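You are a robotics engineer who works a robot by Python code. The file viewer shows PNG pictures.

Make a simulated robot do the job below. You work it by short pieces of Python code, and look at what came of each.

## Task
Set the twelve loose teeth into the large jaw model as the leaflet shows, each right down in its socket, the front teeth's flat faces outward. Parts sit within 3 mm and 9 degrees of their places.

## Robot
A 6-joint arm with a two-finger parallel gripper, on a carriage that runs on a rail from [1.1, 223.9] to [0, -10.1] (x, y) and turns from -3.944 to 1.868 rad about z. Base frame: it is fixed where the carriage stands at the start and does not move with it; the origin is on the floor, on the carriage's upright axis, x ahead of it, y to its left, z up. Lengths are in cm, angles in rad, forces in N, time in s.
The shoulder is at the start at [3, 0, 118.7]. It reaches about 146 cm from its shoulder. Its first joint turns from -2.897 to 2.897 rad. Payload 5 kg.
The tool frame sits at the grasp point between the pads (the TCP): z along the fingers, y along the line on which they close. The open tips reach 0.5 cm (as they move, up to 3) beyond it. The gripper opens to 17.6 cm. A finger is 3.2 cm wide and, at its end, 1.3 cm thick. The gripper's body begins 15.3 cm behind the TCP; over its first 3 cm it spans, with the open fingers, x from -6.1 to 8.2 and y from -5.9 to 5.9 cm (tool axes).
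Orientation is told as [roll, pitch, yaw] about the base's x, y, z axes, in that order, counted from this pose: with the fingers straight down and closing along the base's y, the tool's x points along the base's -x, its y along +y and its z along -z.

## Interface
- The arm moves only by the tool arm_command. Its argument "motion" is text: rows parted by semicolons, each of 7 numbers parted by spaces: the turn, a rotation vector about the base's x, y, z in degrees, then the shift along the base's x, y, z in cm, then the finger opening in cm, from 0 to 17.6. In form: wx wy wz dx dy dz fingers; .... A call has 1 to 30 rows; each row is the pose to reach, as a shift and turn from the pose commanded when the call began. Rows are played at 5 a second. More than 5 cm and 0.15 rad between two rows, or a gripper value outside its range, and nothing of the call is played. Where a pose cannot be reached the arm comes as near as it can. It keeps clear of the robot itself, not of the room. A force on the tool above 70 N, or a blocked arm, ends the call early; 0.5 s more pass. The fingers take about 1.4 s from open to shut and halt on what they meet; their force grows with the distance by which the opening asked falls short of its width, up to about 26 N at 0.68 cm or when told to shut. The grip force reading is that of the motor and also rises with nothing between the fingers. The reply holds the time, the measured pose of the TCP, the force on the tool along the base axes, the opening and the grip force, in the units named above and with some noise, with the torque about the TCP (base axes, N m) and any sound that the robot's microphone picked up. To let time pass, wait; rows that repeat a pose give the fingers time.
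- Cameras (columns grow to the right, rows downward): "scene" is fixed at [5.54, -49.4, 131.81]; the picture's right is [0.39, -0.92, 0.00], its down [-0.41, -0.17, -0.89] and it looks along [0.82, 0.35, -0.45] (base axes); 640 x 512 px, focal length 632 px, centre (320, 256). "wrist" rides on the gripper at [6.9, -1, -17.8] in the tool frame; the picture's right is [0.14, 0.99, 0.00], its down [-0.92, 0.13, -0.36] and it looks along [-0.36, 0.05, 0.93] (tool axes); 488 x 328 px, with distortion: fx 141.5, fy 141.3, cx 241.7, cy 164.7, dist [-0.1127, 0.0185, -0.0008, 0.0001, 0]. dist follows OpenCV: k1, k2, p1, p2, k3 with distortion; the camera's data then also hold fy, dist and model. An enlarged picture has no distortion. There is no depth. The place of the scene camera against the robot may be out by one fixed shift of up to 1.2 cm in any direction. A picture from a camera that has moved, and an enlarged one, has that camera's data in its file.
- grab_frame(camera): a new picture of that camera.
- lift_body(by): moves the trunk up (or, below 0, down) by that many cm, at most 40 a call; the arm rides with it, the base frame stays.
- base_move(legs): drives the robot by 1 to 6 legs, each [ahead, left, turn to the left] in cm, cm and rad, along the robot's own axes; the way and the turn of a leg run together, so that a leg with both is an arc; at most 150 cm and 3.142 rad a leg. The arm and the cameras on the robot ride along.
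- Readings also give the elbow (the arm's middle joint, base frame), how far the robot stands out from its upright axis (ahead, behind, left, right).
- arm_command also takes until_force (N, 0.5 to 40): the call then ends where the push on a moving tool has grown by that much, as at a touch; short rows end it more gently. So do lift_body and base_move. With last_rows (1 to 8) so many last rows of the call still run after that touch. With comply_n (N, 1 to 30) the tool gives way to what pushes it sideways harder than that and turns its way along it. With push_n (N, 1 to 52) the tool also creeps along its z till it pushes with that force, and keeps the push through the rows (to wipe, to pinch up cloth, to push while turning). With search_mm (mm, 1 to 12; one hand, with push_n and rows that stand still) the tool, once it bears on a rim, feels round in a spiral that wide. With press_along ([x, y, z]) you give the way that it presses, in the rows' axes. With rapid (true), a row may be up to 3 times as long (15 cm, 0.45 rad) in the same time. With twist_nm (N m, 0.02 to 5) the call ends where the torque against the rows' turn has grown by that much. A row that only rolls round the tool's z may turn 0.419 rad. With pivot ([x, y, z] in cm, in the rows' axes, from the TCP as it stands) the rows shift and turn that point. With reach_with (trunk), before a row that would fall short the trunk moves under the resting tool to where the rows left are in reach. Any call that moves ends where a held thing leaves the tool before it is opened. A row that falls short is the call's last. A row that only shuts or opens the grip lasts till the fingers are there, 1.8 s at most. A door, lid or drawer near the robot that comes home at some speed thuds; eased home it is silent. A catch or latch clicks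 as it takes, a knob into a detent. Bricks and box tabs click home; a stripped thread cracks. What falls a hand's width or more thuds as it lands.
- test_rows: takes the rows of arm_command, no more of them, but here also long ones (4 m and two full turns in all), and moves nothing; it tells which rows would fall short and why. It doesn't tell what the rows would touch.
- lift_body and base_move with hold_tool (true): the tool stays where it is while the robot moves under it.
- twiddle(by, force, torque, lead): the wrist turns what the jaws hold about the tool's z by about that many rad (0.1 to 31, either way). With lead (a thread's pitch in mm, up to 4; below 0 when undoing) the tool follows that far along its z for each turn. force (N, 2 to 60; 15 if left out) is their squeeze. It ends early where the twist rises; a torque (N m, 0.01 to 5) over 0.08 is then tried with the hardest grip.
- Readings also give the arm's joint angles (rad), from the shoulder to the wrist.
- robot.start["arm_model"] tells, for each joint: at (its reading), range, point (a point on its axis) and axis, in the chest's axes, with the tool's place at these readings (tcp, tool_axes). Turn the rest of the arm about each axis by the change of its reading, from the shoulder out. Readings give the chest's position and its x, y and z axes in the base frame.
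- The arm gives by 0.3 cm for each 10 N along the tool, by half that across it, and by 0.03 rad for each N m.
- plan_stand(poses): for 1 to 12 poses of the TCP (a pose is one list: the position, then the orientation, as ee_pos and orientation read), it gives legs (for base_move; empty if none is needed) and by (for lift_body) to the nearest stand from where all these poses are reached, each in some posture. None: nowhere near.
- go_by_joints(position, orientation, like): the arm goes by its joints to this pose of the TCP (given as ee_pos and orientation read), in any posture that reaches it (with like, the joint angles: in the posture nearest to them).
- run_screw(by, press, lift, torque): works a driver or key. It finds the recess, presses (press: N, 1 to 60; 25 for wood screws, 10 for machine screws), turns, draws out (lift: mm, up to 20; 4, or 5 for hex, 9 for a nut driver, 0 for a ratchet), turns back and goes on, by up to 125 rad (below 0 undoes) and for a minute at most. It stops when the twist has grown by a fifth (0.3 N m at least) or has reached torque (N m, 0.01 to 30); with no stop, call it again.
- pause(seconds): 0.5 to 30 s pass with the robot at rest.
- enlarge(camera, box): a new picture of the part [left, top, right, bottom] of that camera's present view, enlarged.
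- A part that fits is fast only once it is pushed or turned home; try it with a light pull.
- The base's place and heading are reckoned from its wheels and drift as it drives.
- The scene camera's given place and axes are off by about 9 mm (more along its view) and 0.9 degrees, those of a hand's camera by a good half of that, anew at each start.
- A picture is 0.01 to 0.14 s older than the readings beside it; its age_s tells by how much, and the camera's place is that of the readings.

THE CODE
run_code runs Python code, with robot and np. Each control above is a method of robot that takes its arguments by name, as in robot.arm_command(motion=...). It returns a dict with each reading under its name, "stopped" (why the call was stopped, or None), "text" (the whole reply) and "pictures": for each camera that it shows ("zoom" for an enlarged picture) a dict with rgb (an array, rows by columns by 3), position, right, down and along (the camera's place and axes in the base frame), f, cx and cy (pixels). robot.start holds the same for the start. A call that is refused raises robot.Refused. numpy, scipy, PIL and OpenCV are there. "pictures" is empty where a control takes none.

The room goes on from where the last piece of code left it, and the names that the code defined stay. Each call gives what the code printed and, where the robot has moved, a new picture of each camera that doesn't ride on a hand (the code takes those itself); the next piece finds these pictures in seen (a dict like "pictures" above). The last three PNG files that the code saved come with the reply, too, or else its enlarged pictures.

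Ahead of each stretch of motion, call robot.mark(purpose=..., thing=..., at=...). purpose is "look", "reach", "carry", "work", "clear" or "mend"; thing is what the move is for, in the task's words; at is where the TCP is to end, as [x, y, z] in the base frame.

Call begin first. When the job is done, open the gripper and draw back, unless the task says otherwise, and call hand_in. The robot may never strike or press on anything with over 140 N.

Request:
begin()

```text
The code runs in /workdir/runs/start0.
time_s: 0.0
ee_pos: [53.85, -46.09, 108.23]
orientation: [0.0, 0.0, 0.0]
ft_force: [-0.4, -0.1, 0.4]
ft_torque: [0.01, -0.01, 0.0]
grip_width: 17.57
gripper_force: 0.1
joint angles: [0.737, 0.485, 0.0, 1.941, 0.0, 0.716, -0.737]
elbow: [28.25, -23.03, 174.22]
trunk travel left (down, up): [-15.4, 19.6]
robot x, y, heading: [-0.05, -0.12, -0.003]
stands out: [61.0, 24.7, 247.0, 58.0]
chest position: [0.03, 0.08, 118.62]
chest axes: [[1.0, 0.0, 0.0], [0.0, 1.0, 0.0], [0.0, 0.0, 1.0]]
at 0 s; pictures: scene
```

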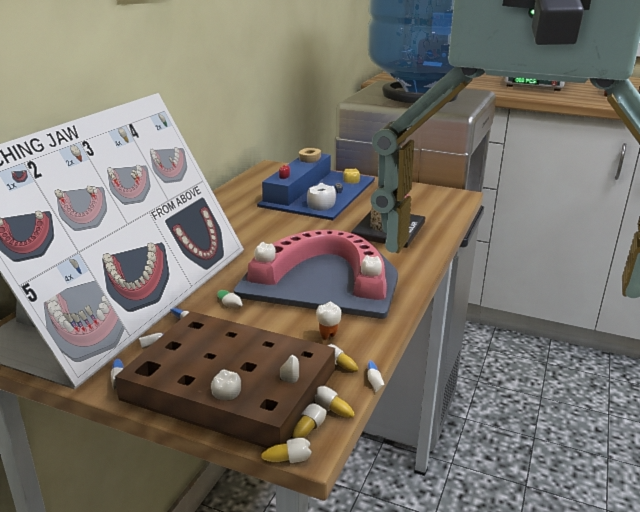

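```python
from PIL import Image
import json
print({k:v for k,v in robot.start.items() if k not in('pictures','text')})
def sv(p,n): Image.fromarray(p['rgb']).save(n)
def enl(cam,box,n):
    r=robot.enlarge(camera=cam,box=box); p=r['pictures']['zoom']; sv(p,n); return p
e1=enl('scene',[0,80,250,400],'a.png')
e2=enl('scene',[220,190,420,350],'b.png')
e3=enl('scene',[90,270,400,490],'c.png')
print({k:v for k,v in e1.items() if k!='rgb'},e1['rgb'].shape)
```

```text
{'stopped': None, 'time_s': 0.0, 'ee_pos': [53.85, -46.09, 108.23], 'orientation': [0.0, 0.0, 0.0], 'ft_force': [-0.4, -0.1, 0.4], 'ft_torque': [0.01, -0.01, 0.0], 'grip_width': 17.57, 'gripper_force': 0.1, 'joint angles': [0.737, 0.485, 0.0, 1.941, 0.0, 0.716, -0.737], 'elbow': [28.25, -23.03, 174.22], 'trunk travel left (down, up)': [-15.4, 19.6], 'robot x, y, heading': [-0.05, -0.12, -0.003], 'stands out': [61.0, 24.7, 247.0, 58.0], 'chest position': [0.03, 0.08, 118.62], 'chest axes': [[1.0, 0.0, 0.0], [0.0, 1.0, 0.0], [0.0, 0.0, 1.0]], 'arm_model': {'at': [0.73618, 0.4852, 0.0, 1.94081, -0.00017, 0.71558, -0.73618], 'range': [[-2.86234, 2.86234], [-1.46608, 2.05949], [0.0, 0.0], [0.03491, 2.56563], [-2.86234, 2.86234], [-2.00713, 2.00713], [-3.00197, 3.00197]], 'point': [[3.0, 0.0, -17.8], [3.0, 0.0, 0.0], [9.74, -6.1, 17.24], [28.4, -23.01, 55.36], [38.24, -31.93, 46.95], [53.79, -46.02, 22.81], [53.79, -46.02, 15.81]], 'axis': [[0.0, 0.0, -1.0], [0.6714, 0.7411, 0.0], [0.0, 0.0, 0.0], [0.6714, 0.7411, 0.0], [0.4862, -0.4405, -0.7547], [0.6714, 0.7411, -0.0001], [0.0, -0.0001, -1.0]], 'slides': [False, False, False, False, False, False, False], 'tcp': [53.79, -46.02, -10.49], 'tool_axes': [[-1.0, -0.0001, 0.0], [-0.0001, 1.0, -0.0001], [0.0, -0.0001, -1.0]]}}
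{'position': array([  5.54, -49.4 , 131.81]), 'right': array([ 0.3887, -0.9214,  0.    ]), 'down': array([-0.4117, -0.1737, -0.8946]), 'along': array([ 0.8243,  0.3477, -0.4469]), 'f': 1010.8, 'cx': 512.0, 'cy': 281.6, 'age_s': 0.028} (512, 640, 3)
at 0 s; pictures: a.png, b.png, c.png
```

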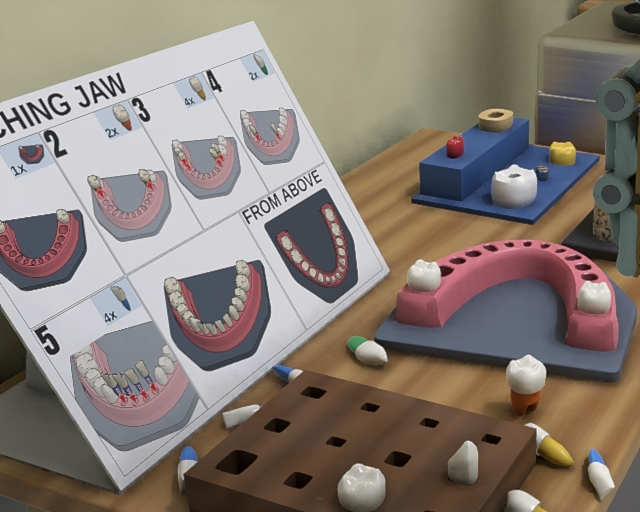

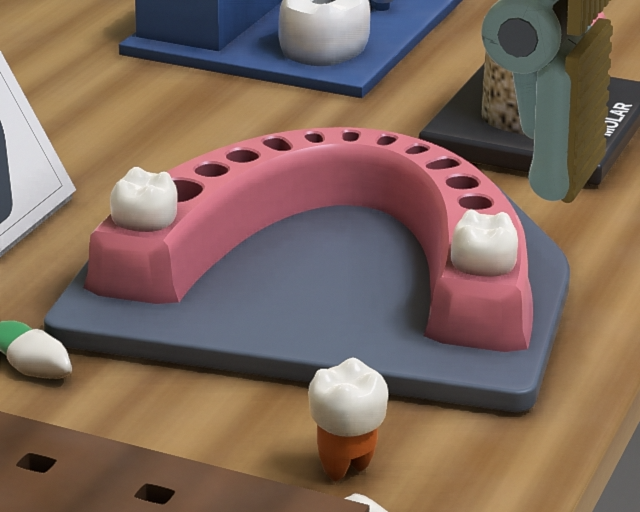

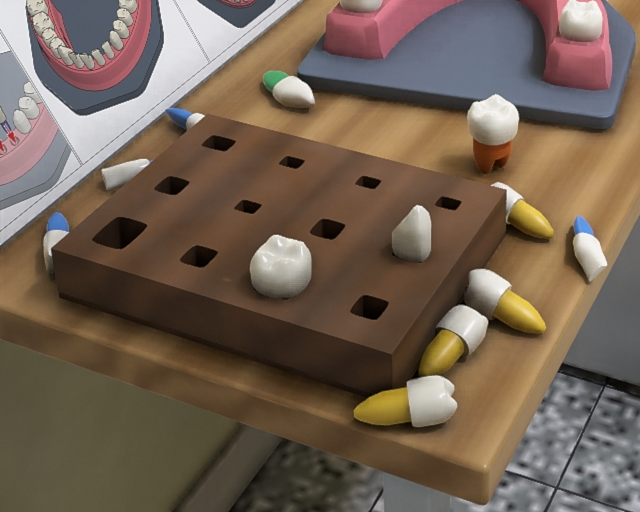

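```python
e1=enl('scene',[0,130,125,270],'a.png')
e2=enl('scene',[90,100,230,220],'b.png')
e3=enl('scene',[20,240,160,370],'c.png')
```

```text
at 0 s; pictures: a.png, b.png, c.png
```

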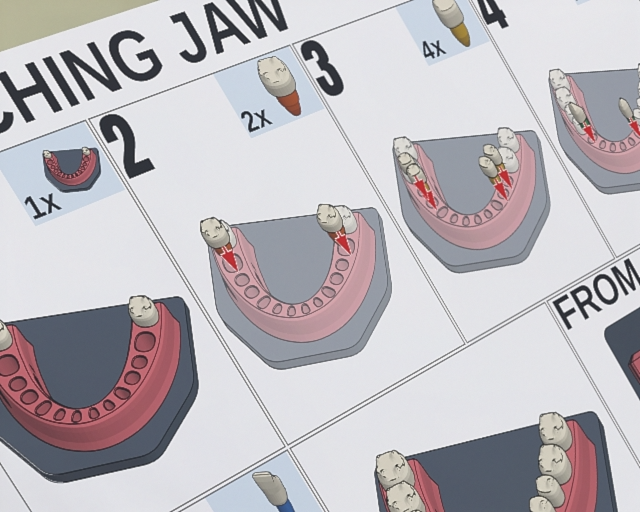

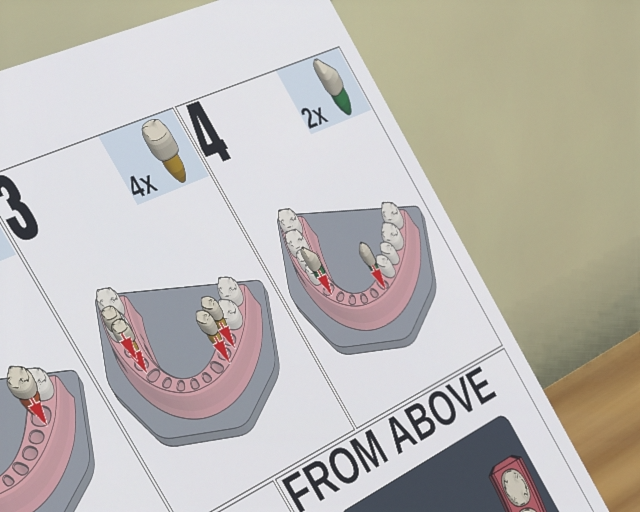

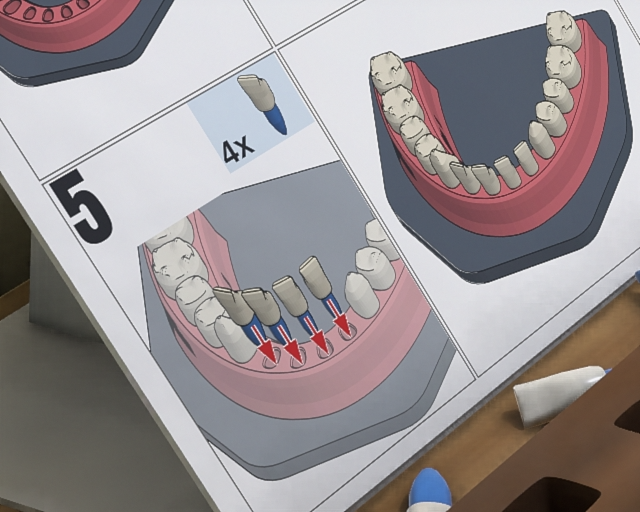

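```python
e1=enl('scene',[140,180,240,280],'a.png')
e2=enl('scene',[90,230,190,320],'b.png')
w=robot.grab_frame(camera='wrist'); p=w['pictures']['wrist']; print({k:v for k,v in p.items() if k!='rgb'})
Image.fromarray(p['rgb']).resize((976*1,656),Image.LANCZOS).save('c.png')
```

```text
{'position': array([ 46.67, -46.95, 126.03]), 'right': array([-1.386e-01,  9.904e-01, -1.000e-04]), 'down': array([0.9224, 0.129 , 0.3641]), 'along': array([ 0.3606,  0.0504, -0.9313]), 'f': 141.5, 'cx': 241.7, 'cy': 164.7, 'fy': 141.3, 'dist': array([-1.127e-01,  1.850e-02, -8.000e-04,  1.000e-04,  0.000e+00]), 'model': 'radial', 'age_s': 0.047}
at 0 s; pictures: a.png, b.png, c.png
```

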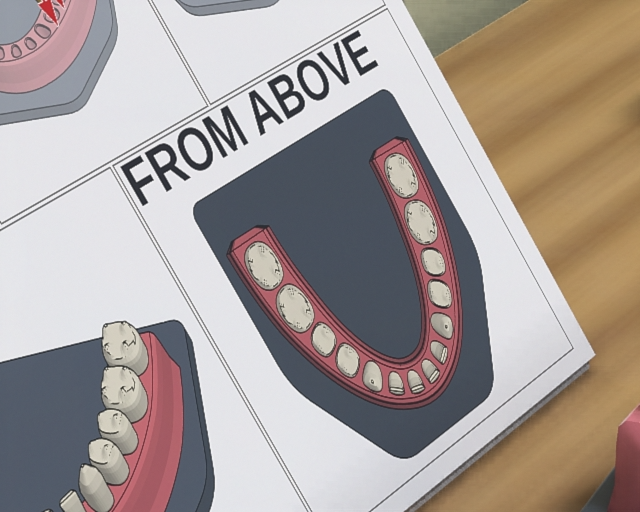

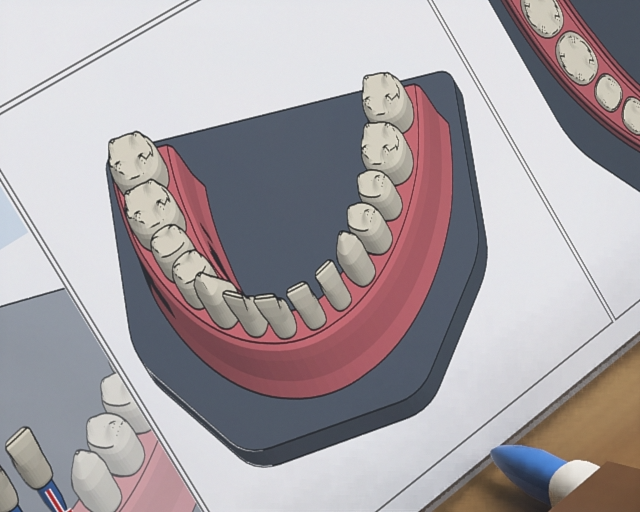

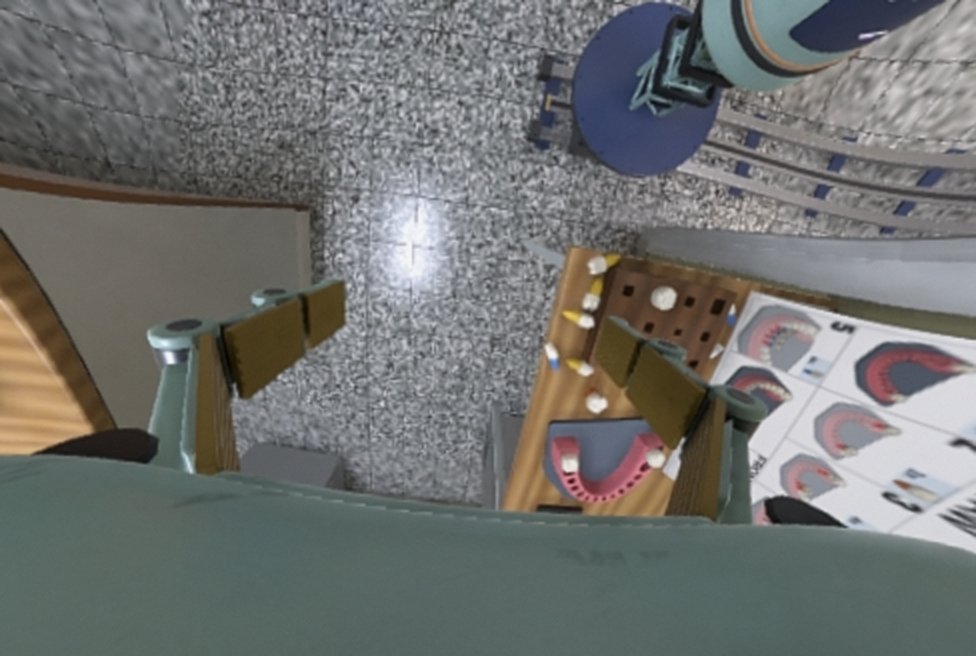

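```python
W0=p
w1=enl('wrist',[265,115,385,205],'a.png')
w2=enl('wrist',[260,185,360,265],'b.png')
w3=enl('wrist',[265,118,325,215],'c.png')
for q in (w1,w2,w3): print({k:v for k,v in q.items() if k!='rgb'},q['rgb'].shape)
```

```text
{'position': array([ 46.67, -46.95, 126.03]), 'right': array([-1.386e-01,  9.904e-01, -1.000e-04]), 'down': array([0.9224, 0.129 , 0.3641]), 'along': array([ 0.3606,  0.0504, -0.9313]), 'f': 449.7, 'cx': -53.8, 'cy': 180.5, 'age_s': 0.047} (327, 488, 3)
{'position': array([ 46.67, -46.95, 126.03]), 'right': array([-1.386e-01,  9.904e-01, -1.000e-04]), 'down': array([0.9224, 0.129 , 0.3641]), 'along': array([ 0.3606,  0.0504, -0.9313]), 'f': 483.5, 'cx': -21.0, 'cy': -69.8, 'age_s': 0.047} (327, 488, 3)
{'position': array([ 46.67, -46.95, 126.03]), 'right': array([-1.386e-01,  9.904e-01, -1.000e-04]), 'down': array([0.9224, 0.129 , 0.3641]), 'along': array([ 0.3606,  0.0504, -0.9313]), 'f': 451.6, 'cx': 66.0, 'cy': 157.1, 'age_s': 0.047} (327, 488, 3)
at 0 s; pictures: a.png, b.png, c.png
```

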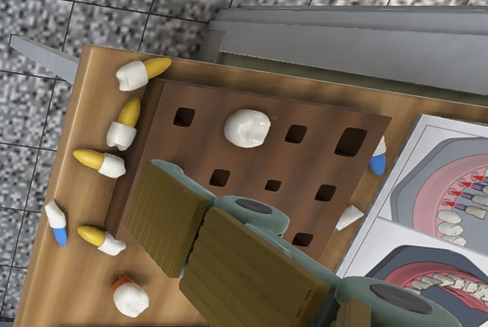

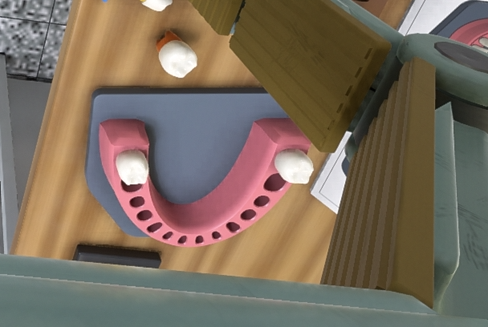

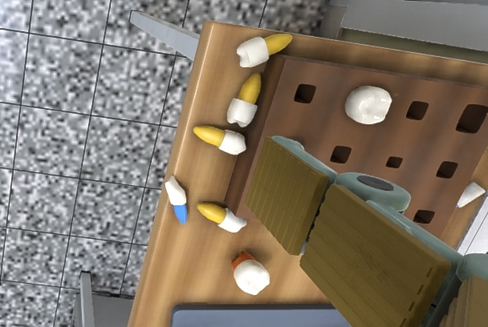

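```python
import cv2
from scipy.spatial.transform import Rotation as Rot
np.set_printoptions(precision=3,suppress=True,linewidth=150)
def ray(p,u,v):
    fx=p['f']; fy=p.get('fy',fx)
    if p.get('dist') is not None:
        K=np.array([[fx,0,p['cx']],[0,fy,p['cy']],[0,0,1.]])
        x,y=cv2.undistortPointsIter(np.array([[[u,v]]],float),K,np.array(p['dist']),None,None,(3,100,1e-9))[0,0]
    else: x=(u-p['cx'])/fx; y=(v-p['cy'])/fy
    d=x*np.array(p['right'])+y*np.array(p['down'])+np.array(p['along'])
    return np.array(p['position'],float),d/np.linalg.norm(d)
def onz(p,u,v,z):
    o,d=ray(p,u,v); return o+d*(z-o[2])/d[2]
def proj(p,X):
    X=np.atleast_2d(np.array(X,float))-np.array(p['position'])
    c=np.stack([X@p['right'],X@p['down'],X@p['along']],1)
    x=c[:,0]/c[:,2]; y=c[:,1]/c[:,2]
    if p.get('dist') is not None:
        k1,k2,p1,p2,k3=p['dist']; r2=x*x+y*y; s=1+k1*r2+k2*r2*r2+k3*r2**3
        x,y=x*s+2*p1*x*y+p2*(r2+2*x*x), y*s+p1*(r2+2*y*y)+2*p2*x*y
    return np.squeeze(np.stack([x*p['f']+p['cx'],y*p.get('fy',p['f'])+p['cy']],1))
def tri(*obs):
    A=np.zeros((3,3));b=np.zeros(3);rs=[]
    for p,u,v in obs:
        o,d=ray(p,u,v); M=np.eye(3)-np.outer(d,d); A+=M;b+=M@o; rs.append((o,M))
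    X=np.linalg.solve(A,b)
    return X,[round(float(np.linalg.norm(M@(X-o))),3) for o,M in rs]
S0=robot.start['pictures']['scene']
sb=enl('scene',[220,190,420,350],'b.png')
sc=enl('scene',[90,270,400,490],'c.png')
print('table corner',tri((sc,489,470),(w1,87,45)))
print('block hole',tri((sc,370,307),(w1,184,117)))
print('block hole',tri((sc,198,256),(w1,296,134)))
print('block hole',tri((sc,120,233),(w1,351,142)))
print('block hole',tri((sc,172,185),(w1,326,193)))
print('block hole',tri((sc,248,207),(w1,273,186)))
print('block hole',tri((sc,328,229),(w1,219,178)))
print('block hole',tri((sc,218,143),(w1,302,240)))
sS=[(187,189),(211,169),(242,155),(277,144),(314,137),(351,136),(386,140),(417,149),(443,163),(462,182),(476,202)]
sW=[(274,183),(261,201),(248,214),(233,227),(216,235),(199,239),(183,240),(168,236),(155,228),(144,215),(137,202)]
for a,b in zip(sS,sW): print(tri((sb,*a),(w2,*b)))
```

```text
table corner (array([ 48.246, -32.915,  83.322]), [0.805, 0.805])
block hole (array([ 52.998, -23.983,  86.691]), [0.622, 0.622])
block hole (array([ 53.16 , -13.206,  86.541]), [0.645, 0.645])
block hole (array([53.19 , -7.914, 86.546]), [0.613, 0.613])
block hole (array([58.368, -7.855, 86.491]), [0.633, 0.633])
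block hole (array([ 58.392, -13.144,  86.388]), [0.616, 0.616])
block hole (array([ 58.282, -18.587,  86.463]), [0.647, 0.647])
block hole (array([63.697, -7.651, 86.217]), [0.674, 0.674])
(array([86.945, -8.215, 87.099]), [0.569, 0.569])
(array([90.509, -7.921, 86.495]), [0.698, 0.698])
(array([92.686, -8.688, 86.501]), [0.701, 0.701])
(array([95.205, -9.552, 86.268]), [0.657, 0.657])
(array([ 96.777, -11.07 ,  86.274]), [0.689, 0.689])
(array([ 97.669, -12.873,  86.291]), [0.69, 0.69])
(array([ 98.125, -14.706,  86.23 ]), [0.654, 0.654])
(array([ 97.639, -16.686,  86.271]), [0.661, 0.661])
(array([ 96.469, -18.595,  86.317]), [0.668, 0.668])
(array([ 94.459, -20.42 ,  86.423]), [0.733, 0.733])
(array([ 92.388, -21.863,  86.538]), [0.696, 0.696])
at 0 s; pictures: b.png, c.png
```

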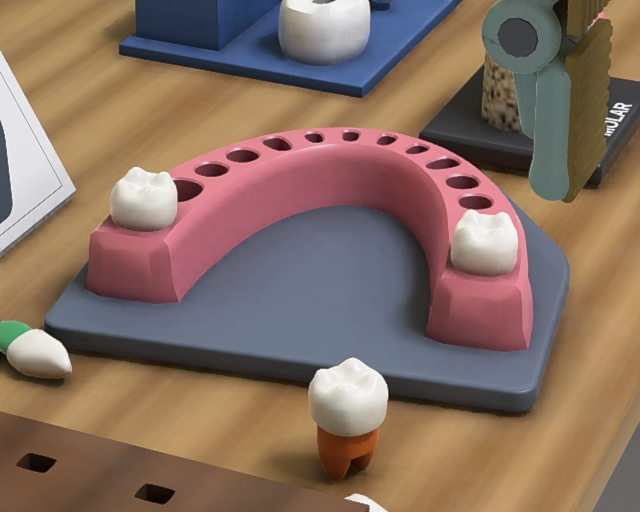

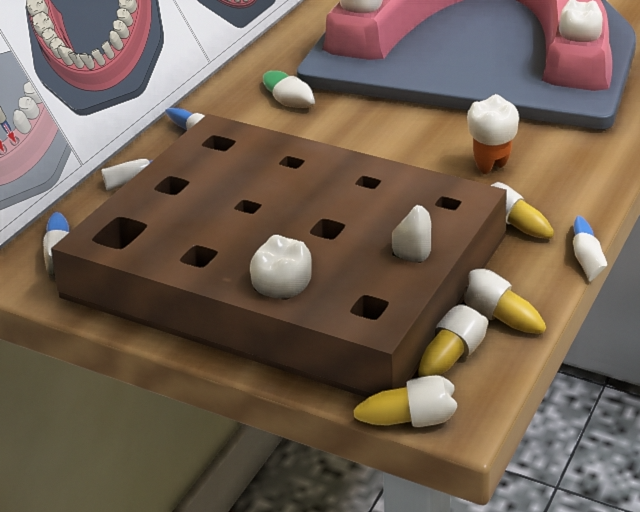

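```python
import time
def z6(cam,u,v,n=None,k=6):
    W,H=(640,512) if cam=='scene' else (488,328)
    w=W/k;h=H/k
    l=min(max(u-w/2,0),W-w); t=min(max(v-h/2,0),H-h)
    r=robot.enlarge(camera=cam,box=[l,t,l+w,t+h]); p=r['pictures']['zoom']
    if n: sv(p,n)
    return p
t=time.time()
s1=z6('scene',310,425,'a.png'); s2=z6('scene',350,348,'b.png',5); s3=z6('scene',200,315,'c.png',5)
print(time.time()-t, s1['f'])
```

```text
2.6983556747436523 3787.5
at 0 s; pictures: a.png, b.png, c.png
```

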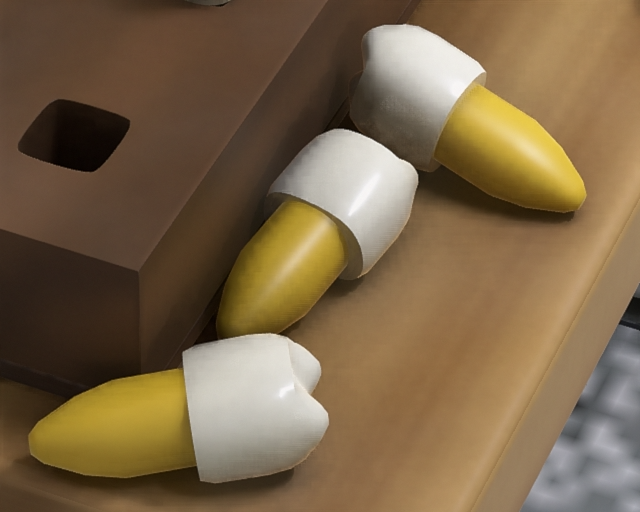

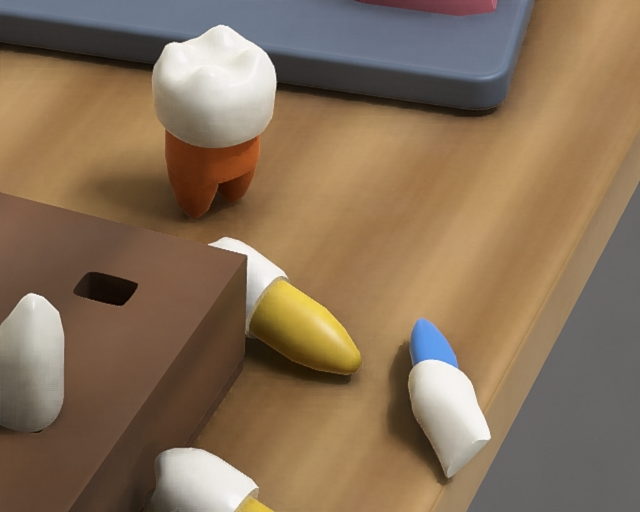

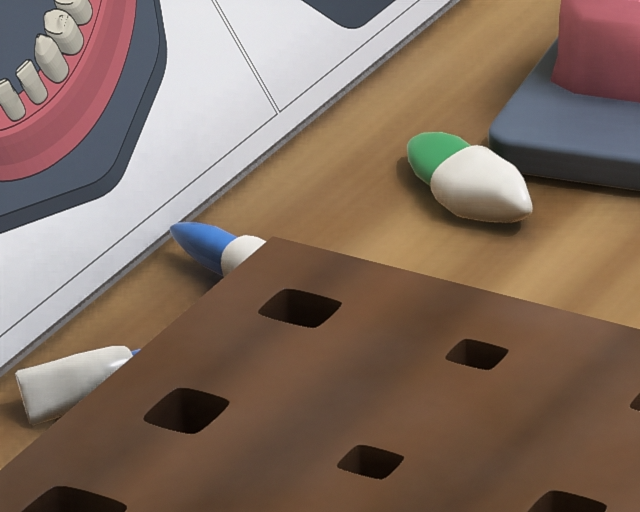

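```python
def toolR(ori): return Rot.from_euler('xyz',ori).as_matrix()@np.diag([-1.,1,-1])
def camR(p): return np.stack([p['right'],p['down'],p['along']],1)
def zat(cam,X,n=None,k=6,base=None):
    b=base if base is not None else (S0 if cam=='scene' else robot.grab_frame(camera='wrist')['pictures']['wrist'])
    u,v=proj(b,X); return z6(cam,u,v,n,k)
def mont(ps,n,cols=2,scale=1):
    ims=[p['rgb'] if isinstance(p,dict) else p for p in ps]
    h=max(i.shape[0] for i in ims); w=max(i.shape[1] for i in ims)
    rows=(len(ims)+cols-1)//cols
    M=np.zeros((rows*h,cols*w,3),np.uint8)
    for i,im in enumerate(ims): M[(i//cols)*h:(i//cols)*h+im.shape[0],(i%cols)*w:(i%cols)*w+im.shape[1]]=im
    if scale!=1: M=cv2.resize(M,None,fx=scale,fy=scale,interpolation=cv2.INTER_CUBIC)
    Image.fromarray(M).save(n)
SC={}
SC['jawL']=z6('scene',290,258); SC['jawR']=z6('scene',350,262)
SC['blkL']=z6('scene',175,352); SC['blkR']=z6('scene',270,372)
SC['mol']=z6('scene',328,322); SC['inc']=z6('scene',130,360); SC['can']=z6('scene',225,300); SC['molb']=z6('scene',255,378)
SC['pre']=s1; SC['pre2']=z6('scene',355,365)
V0={'base':W0}
V0['jaw']=z6('wrist',305,232); V0['blk']=z6('wrist',335,152); V0['mol']=z6('wrist',295,190); V0['pre']=z6('wrist',295,150)
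mont([SC['jawL'],SC['jawR'],SC['blkL'],SC['blkR']],'a.png')
mont([V0['jaw'],V0['blk'],V0['mol'],V0['pre']],'b.png',scale=1.5)
V0['f1']=z6('wrist',150,160);V0['f2']=z6('wrist',315,180)
mont([V0['f1'],V0['f2']],'c.png',scale=1.5)
r=robot.grab_frame(camera='wrist'); print(r['text'])
```

```text
taken
at 0 s; pictures: a.png, b.png, c.png
```

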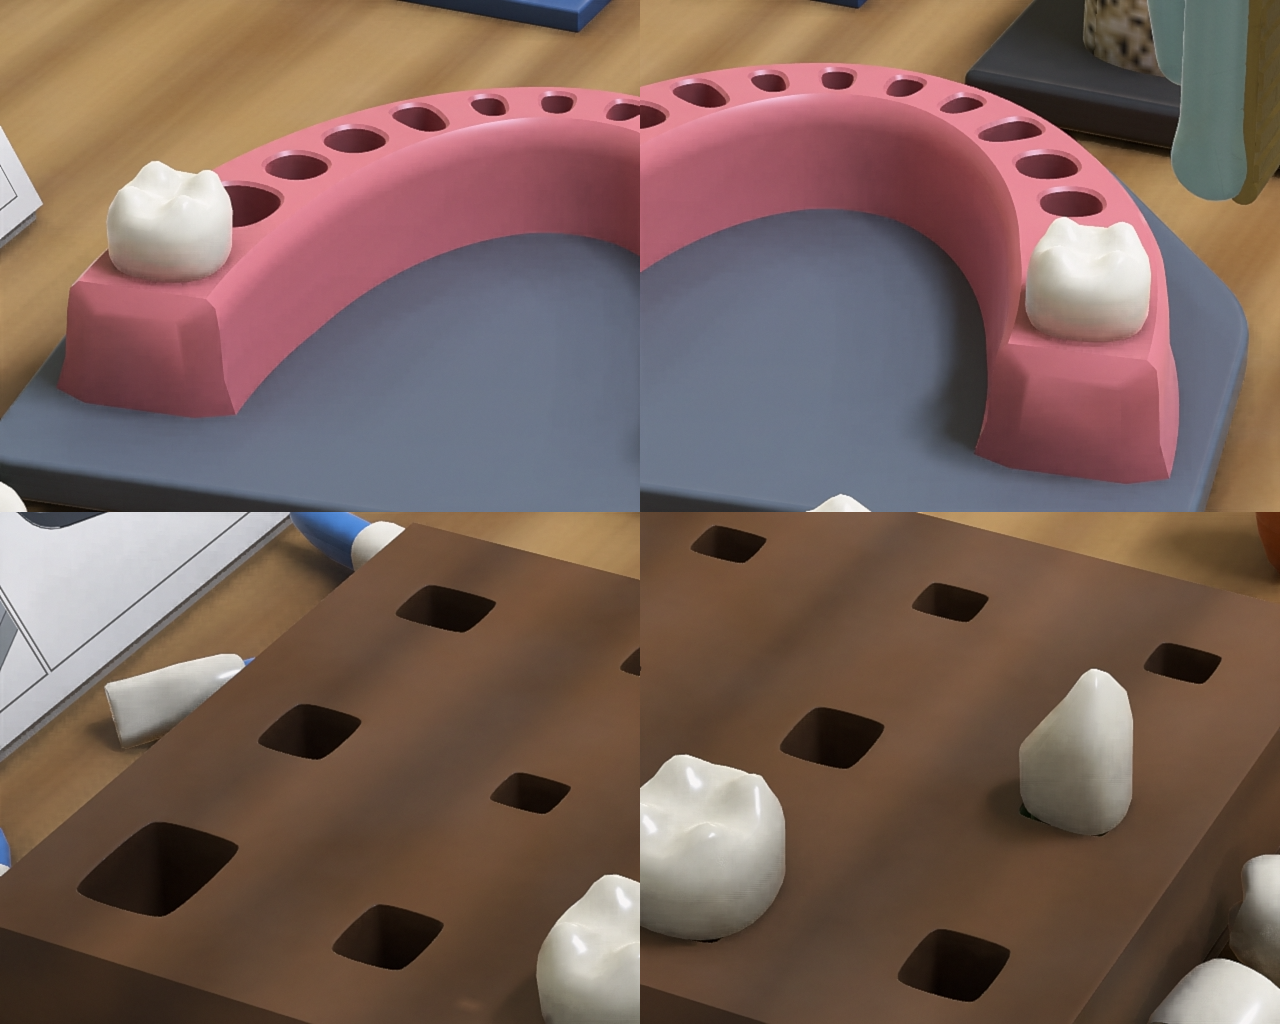

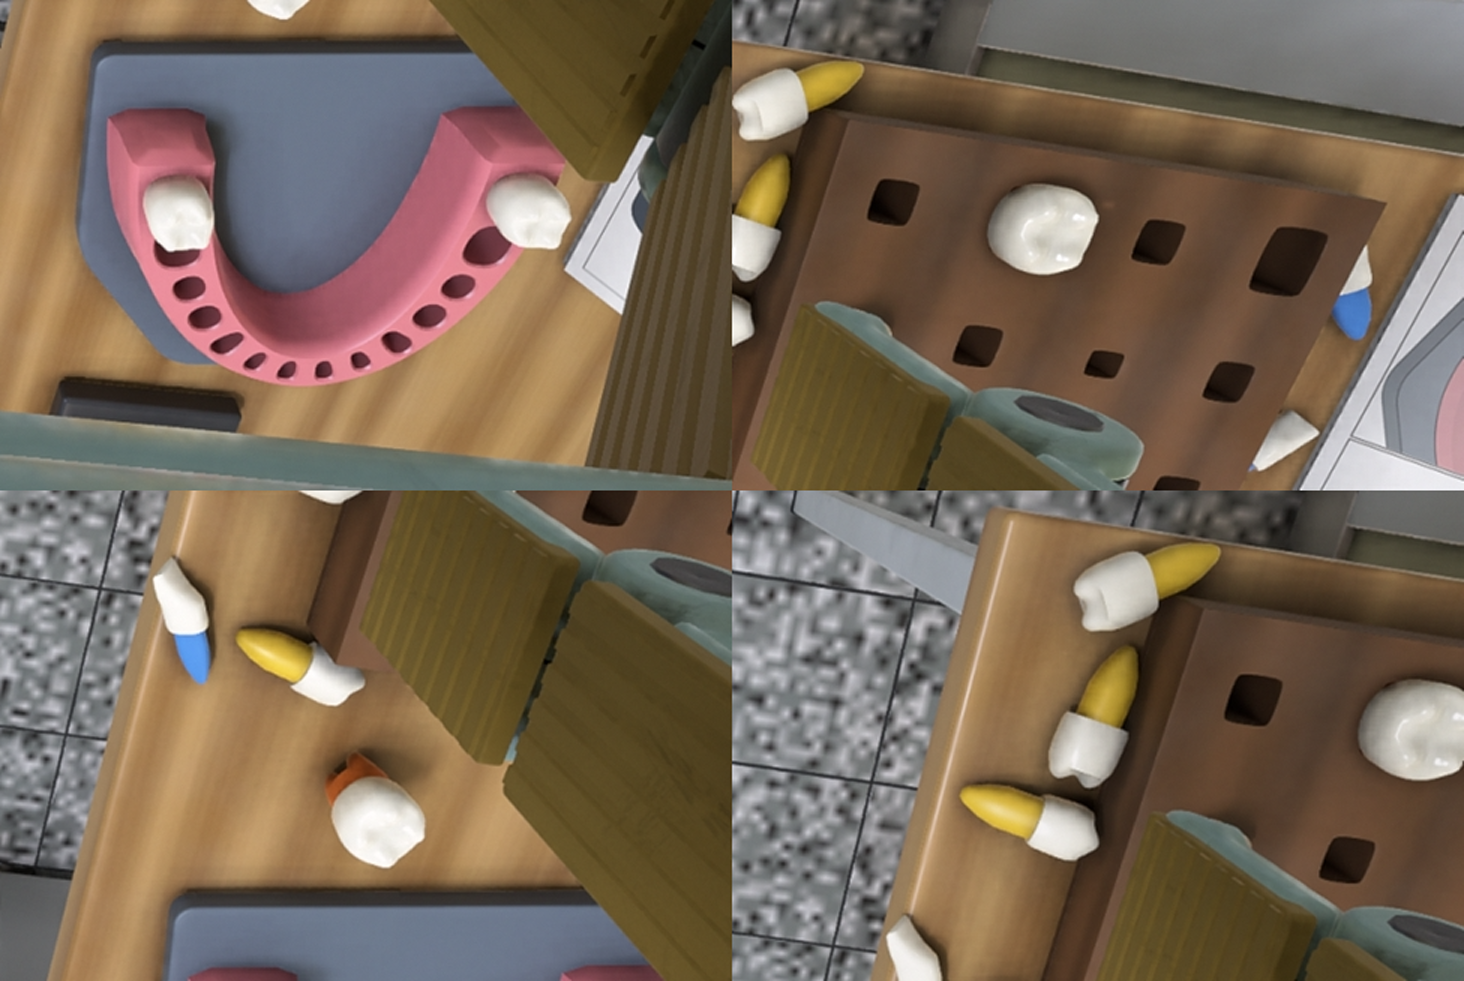

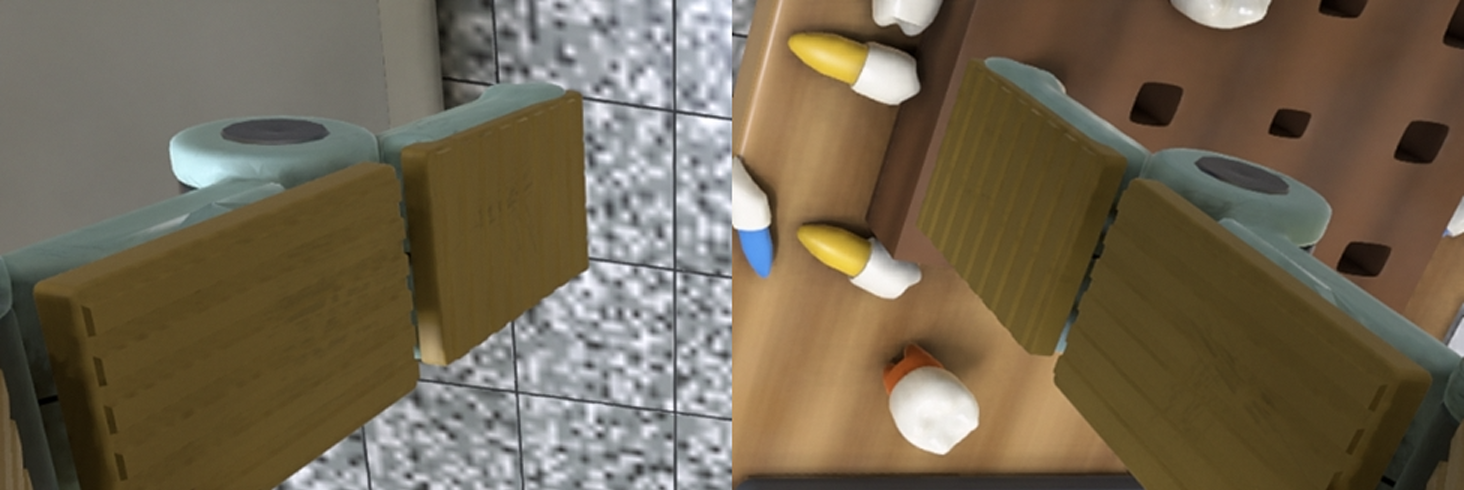

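```python
zt=83.2
a=onz(s2,196,213,zt); b=onz(s2,233,198,zt); print(a,b,np.degrees(np.arctan2(*(b-a)[1::-1])))
print(tri((s2,214,65),(V0['mol'],385/1.5,(828-490)/1.5)))
for n,(u,v) in dict(leafA=(75,388),leafB=(243,252),tabfar=(483,190),tabc=(327,483),plateL=(234,292),plateR=(386,318),inc1=(118,362),inc2=(142,345),inc3=(171,311)).items(): print(n,onz(S0,u,v,zt))
print(V0['jaw']['f'])
```

```text
[ 72.058 -22.111  83.2  ] [ 73.126 -22.768  83.2  ] -31.609968084052227
(array([ 72.629, -22.968,  87.309]), [0.681, 0.681])
leafA [50.598  1.889 83.2  ]
leafB [91.419  1.4   83.2  ]
tabfar [138.622 -31.782  83.2  ]
tabc [ 48.601 -31.998  83.2  ]
plateL [78.562 -4.172 83.2  ]
plateR [ 80.496 -28.092  83.2  ]
inc1 [56.911  0.527 83.2  ]
inc2 [61.262  0.052 83.2  ]
inc3 [70.08   1.537 83.2  ]
697.8
at 0 s; pictures: none, as the robot has not moved
```

```python
import pickle
class St: pass
st=St(); st.P=np.array(robot.start['ee_pos'],float); st.R=toolR([0,0,0]); st.g=17.6; st.last=robot.start
def Rz(d): return Rot.from_euler('z',d,degrees=True).as_matrix()
def down(yaw): return Rz(yaw)@np.diag([-1.,1,-1])
def mkrows(wps,v=3.0,w=6.5,ease=True,blend=2,minrows=2):
    # wps: list of (P,R,g); returns smooth list of absolute poses
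    pts=[(st.P,st.R,st.g)]
    for P,R,g in wps: pts.append((np.array(P,float),pts[-1][1] if R is None else R,pts[-1][2] if g is None else g))
    L=[max(np.linalg.norm(b[0]-a[0])/v,np.degrees(Rot.from_matrix(b[1]@a[1].T).magnitude())/w,1e-3) for a,b in zip(pts,pts[1:])]
    C=np.r_[0,np.cumsum(L)]; T=C[-1]
    n=max(minrows,int(np.ceil(T+(2 if ease else 0))))
    sp=np.array([min(1,(i+1)/3,(n-i)/3) if ease else 1 for i in range(n)]); s=np.cumsum(sp)/sp.sum()*T
    out=[]
    for x in s:
        i=min(np.searchsorted(C,x,side='right')-1,len(L)-1); f=min(1,(x-C[i])/L[i]); a,b=pts[i],pts[i+1]
        rv=Rot.from_matrix(b[1]@a[1].T).as_rotvec()
        out.append((a[0]+f*(b[0]-a[0]),Rot.from_rotvec(f*rv).as_matrix()@a[1],a[2]+f*(b[2]-a[2])))
    return out
def rowtxt(poses):
    return '; '.join(' '.join('%.3f'%x for x in [*np.degrees(Rot.from_matrix(R@st.R.T).as_rotvec()),*(P-st.P),g]) for P,R,g in poses)
def rep(r):
    print('t',r['time_s'],'pos',r['ee_pos'],'ori',r['orientation'],'F',r['ft_force'],'T',r['ft_torque'],'w',r['grip_width'],'gf',r['gripper_force'],'stop',r['stopped'],{k:r[k] for k in r if 'sound' in k or 'mean' in k})
def play(poses,quiet=False,**kw):
    for i in range(0,len(poses),30):
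        ch=poses[i:i+30]
        r=robot.arm_command(motion=rowtxt(ch),**kw); st.last=r
        if r['stopped'] or any(k in kw for k in('push_n','comply_n')):
            st.P=np.array(r['ee_pos'],float); st.R=toolR(r['orientation']); st.g=ch[-1][2]
            if r['stopped']: break
        else: st.P,st.R,st.g=ch[-1]
    if not quiet: rep(r)
    return r
def go(*wps,v=3.0,w=6.5,ease=True,minrows=2,**kw): return play(mkrows(wps,v,w,ease,minrows=minrows),**kw)
VIEWS=[]
V0['P']=np.array(robot.start['ee_pos']);V0['R']=toolR(robot.start['orientation']);V0['cP']=st.P.copy();V0['cR']=st.R.copy();VIEWS.append(V0)
def view(**targets):
    b=robot.grab_frame(camera='wrist')['pictures']['wrist']
    V={'base':b,'P':np.array(st.last['ee_pos'],float),'R':toolR(st.last['orientation']),'cP':st.P.copy(),'cR':st.R.copy(),'w':st.last['grip_width']}
    for k,t in targets.items():
        X,kk=(t[:3],t[3]) if len(t)==4 else (t,6)
        V[k]=zat('wrist',X,k=kk,base=b)
    VIEWS.append(V); return V
robot.mark(purpose='reach',thing='molar standing on the table',at=[72.6,-22.6,90])
r=go(([69,-25,103],down(-22),6.0))
print(r['text'])
V1=view(jaw=(90,-14,86.4,3),blk=(58,-16,86.4,3),mol=(72.6,-22.6,86))
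mont([V1['base'],V1['jaw'],V1['blk'],V1['mol']],'a.png',scale=1.5)
```

```text
t 2.7 pos [68.87, -24.86, 102.95] ori [-0.006, 0.003, -0.379] F [0.1, 0.7, 0.4] T [-0.02, 0.0, 0.0] w 6.02 gf 0.0 stop None {}
time_s: 2.7
ee_pos: [68.87, -24.86, 102.95]
orientation: [-0.006, 0.003, -0.379]
ft_force: [0.1, 0.7, 0.4]
ft_torque: [-0.02, 0.0, 0.0]
grip_width: 6.02
gripper_force: 0.0
joint angles: [0.358, 0.567, 0.0, 1.929, -0.01, 0.651, 0.03]
elbow: [39.27, -13.41, 171.35]
joints allow a turn about the tool's z of: [2.967, -2.967]
trunk travel left (down, up): [-15.4, 19.6]
robot x, y, heading: [-0.05, -0.12, -0.003]
stands out: [76.0, 24.7, 247.0, 33.1]
chest position: [0.03, 0.07, 118.62]
chest axes: [[1.0, -0.0001, 0.0], [0.0001, 1.0, 0.0001], [0.0, -0.0001, 1.0]]
at 3 s; pictures: scene, a.png
```

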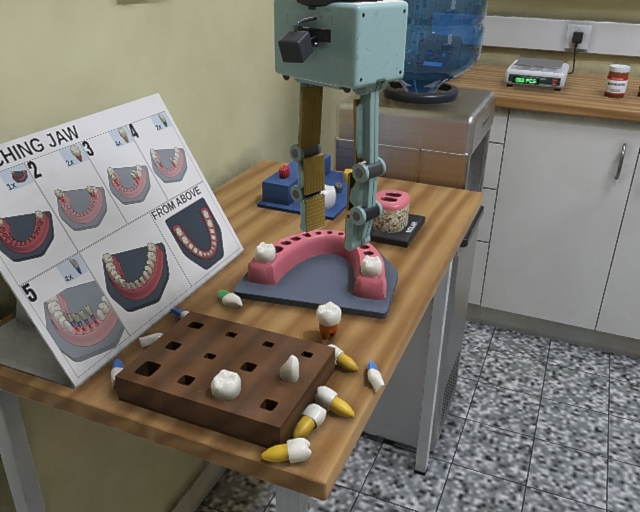

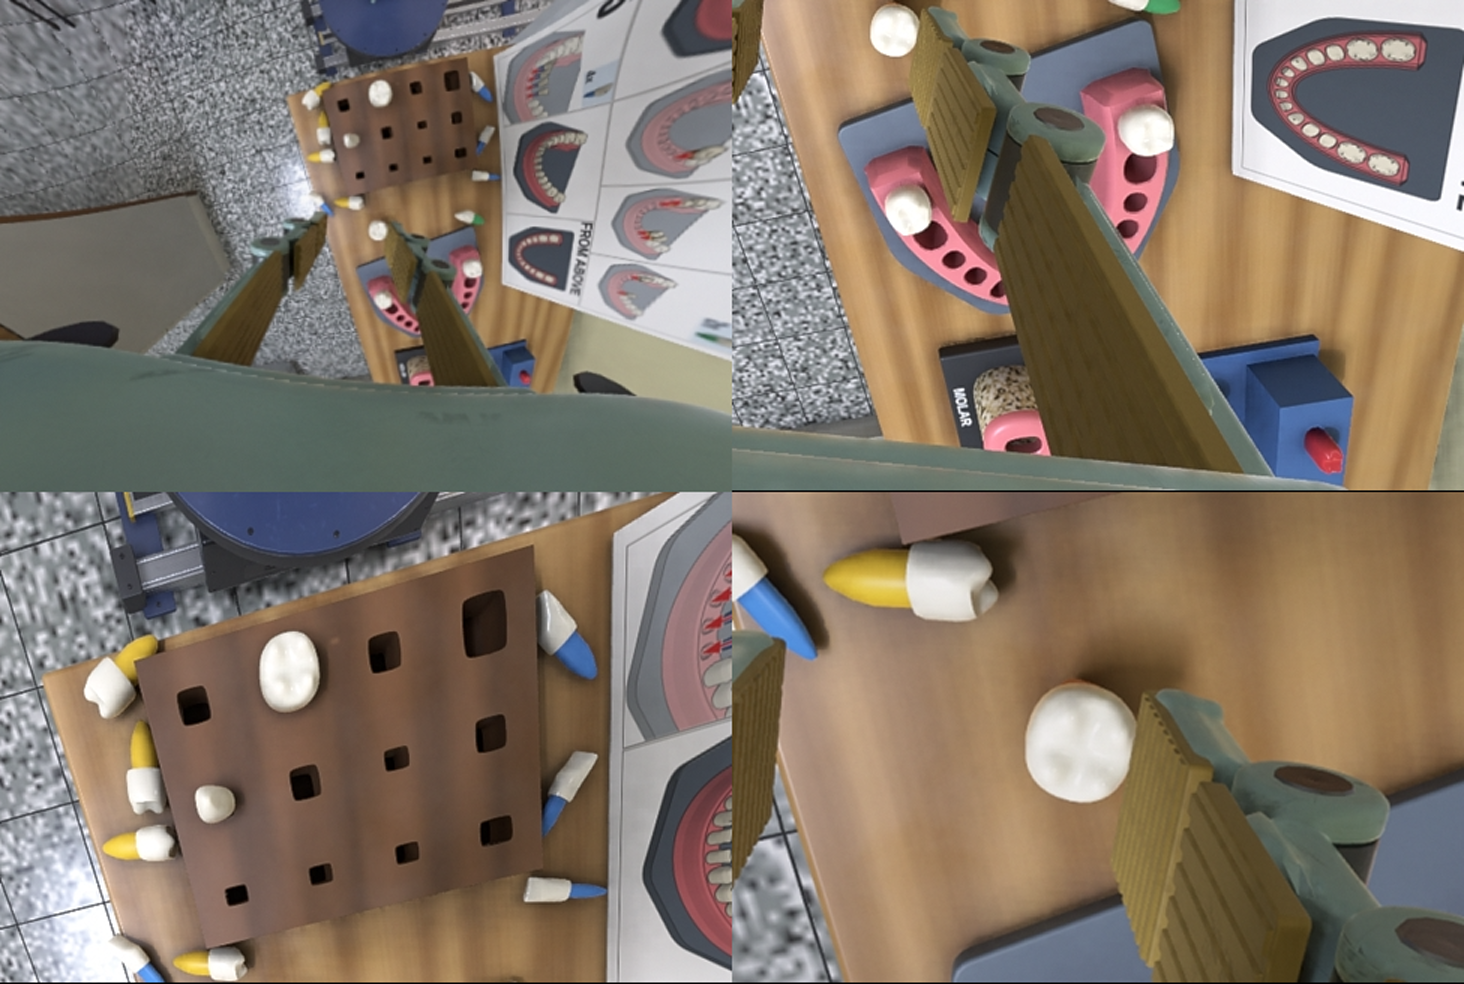

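```python
def still(s=0.5,quiet=False):
    r=robot.pause(seconds=s); st.last=r
    if not quiet: rep(r)
    return r
print(V1['base']['position'],V1['base']['along'],V1['blk']['position'],V1['blk']['along'],V1['mol']['position'],V1['mol']['along'])
still(); 
VIEWS.pop()
V1=view(jawR=(90,-22,86.4),jawL=(88,-7,86.4),blkR=(58.5,-21,86.4,5),blkL=(58.5,-10,86.4,5),mol=(72.6,-22.6,86),inc1=(56,-1,84),inc2=(66,-1,84),can=(77,-4,84),leaf=(82,7,90),pre=(56,-28,84),inc4=(66,-29,84))
print(V1['base']['position'],V1['base']['along'],V1['mol']['position'],V1['mol']['along'])
V1['sc']=zat('scene',st.P+[0,0,1],k=5)
mont([V1[k] for k in('jawR','jawL','blkR','blkL')],'a.png',scale=1.5)
mont([V1[k] for k in('inc1','inc2','can','leaf','pre','inc4')],'b.png',scale=1.5)
mont([V1['sc']],'c.png',cols=1,scale=2)
```

```text
[ 62.05 -23.01 120.69] [ 0.346 -0.09  -0.934] [ 62.05 -23.01 120.69] [ 0.346 -0.09  -0.934] [ 62.05 -23.01 120.69] [ 0.346 -0.09  -0.934]
t 3.2 pos [68.86, -24.85, 102.95] ori [0.001, -0.001, -0.387] F [-0.7, -0.2, -0.3] T [0.01, -0.01, 0.02] w 6.02 gf 0.2 stop None {'mean force': [0.19, -0.46, 0.16]}
[ 62.01 -23.09 120.62] [ 0.354 -0.09  -0.931] [ 62.01 -23.09 120.62] [ 0.354 -0.09  -0.931]
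at 3 s; pictures: scene, a.png, b.png, c.png
```

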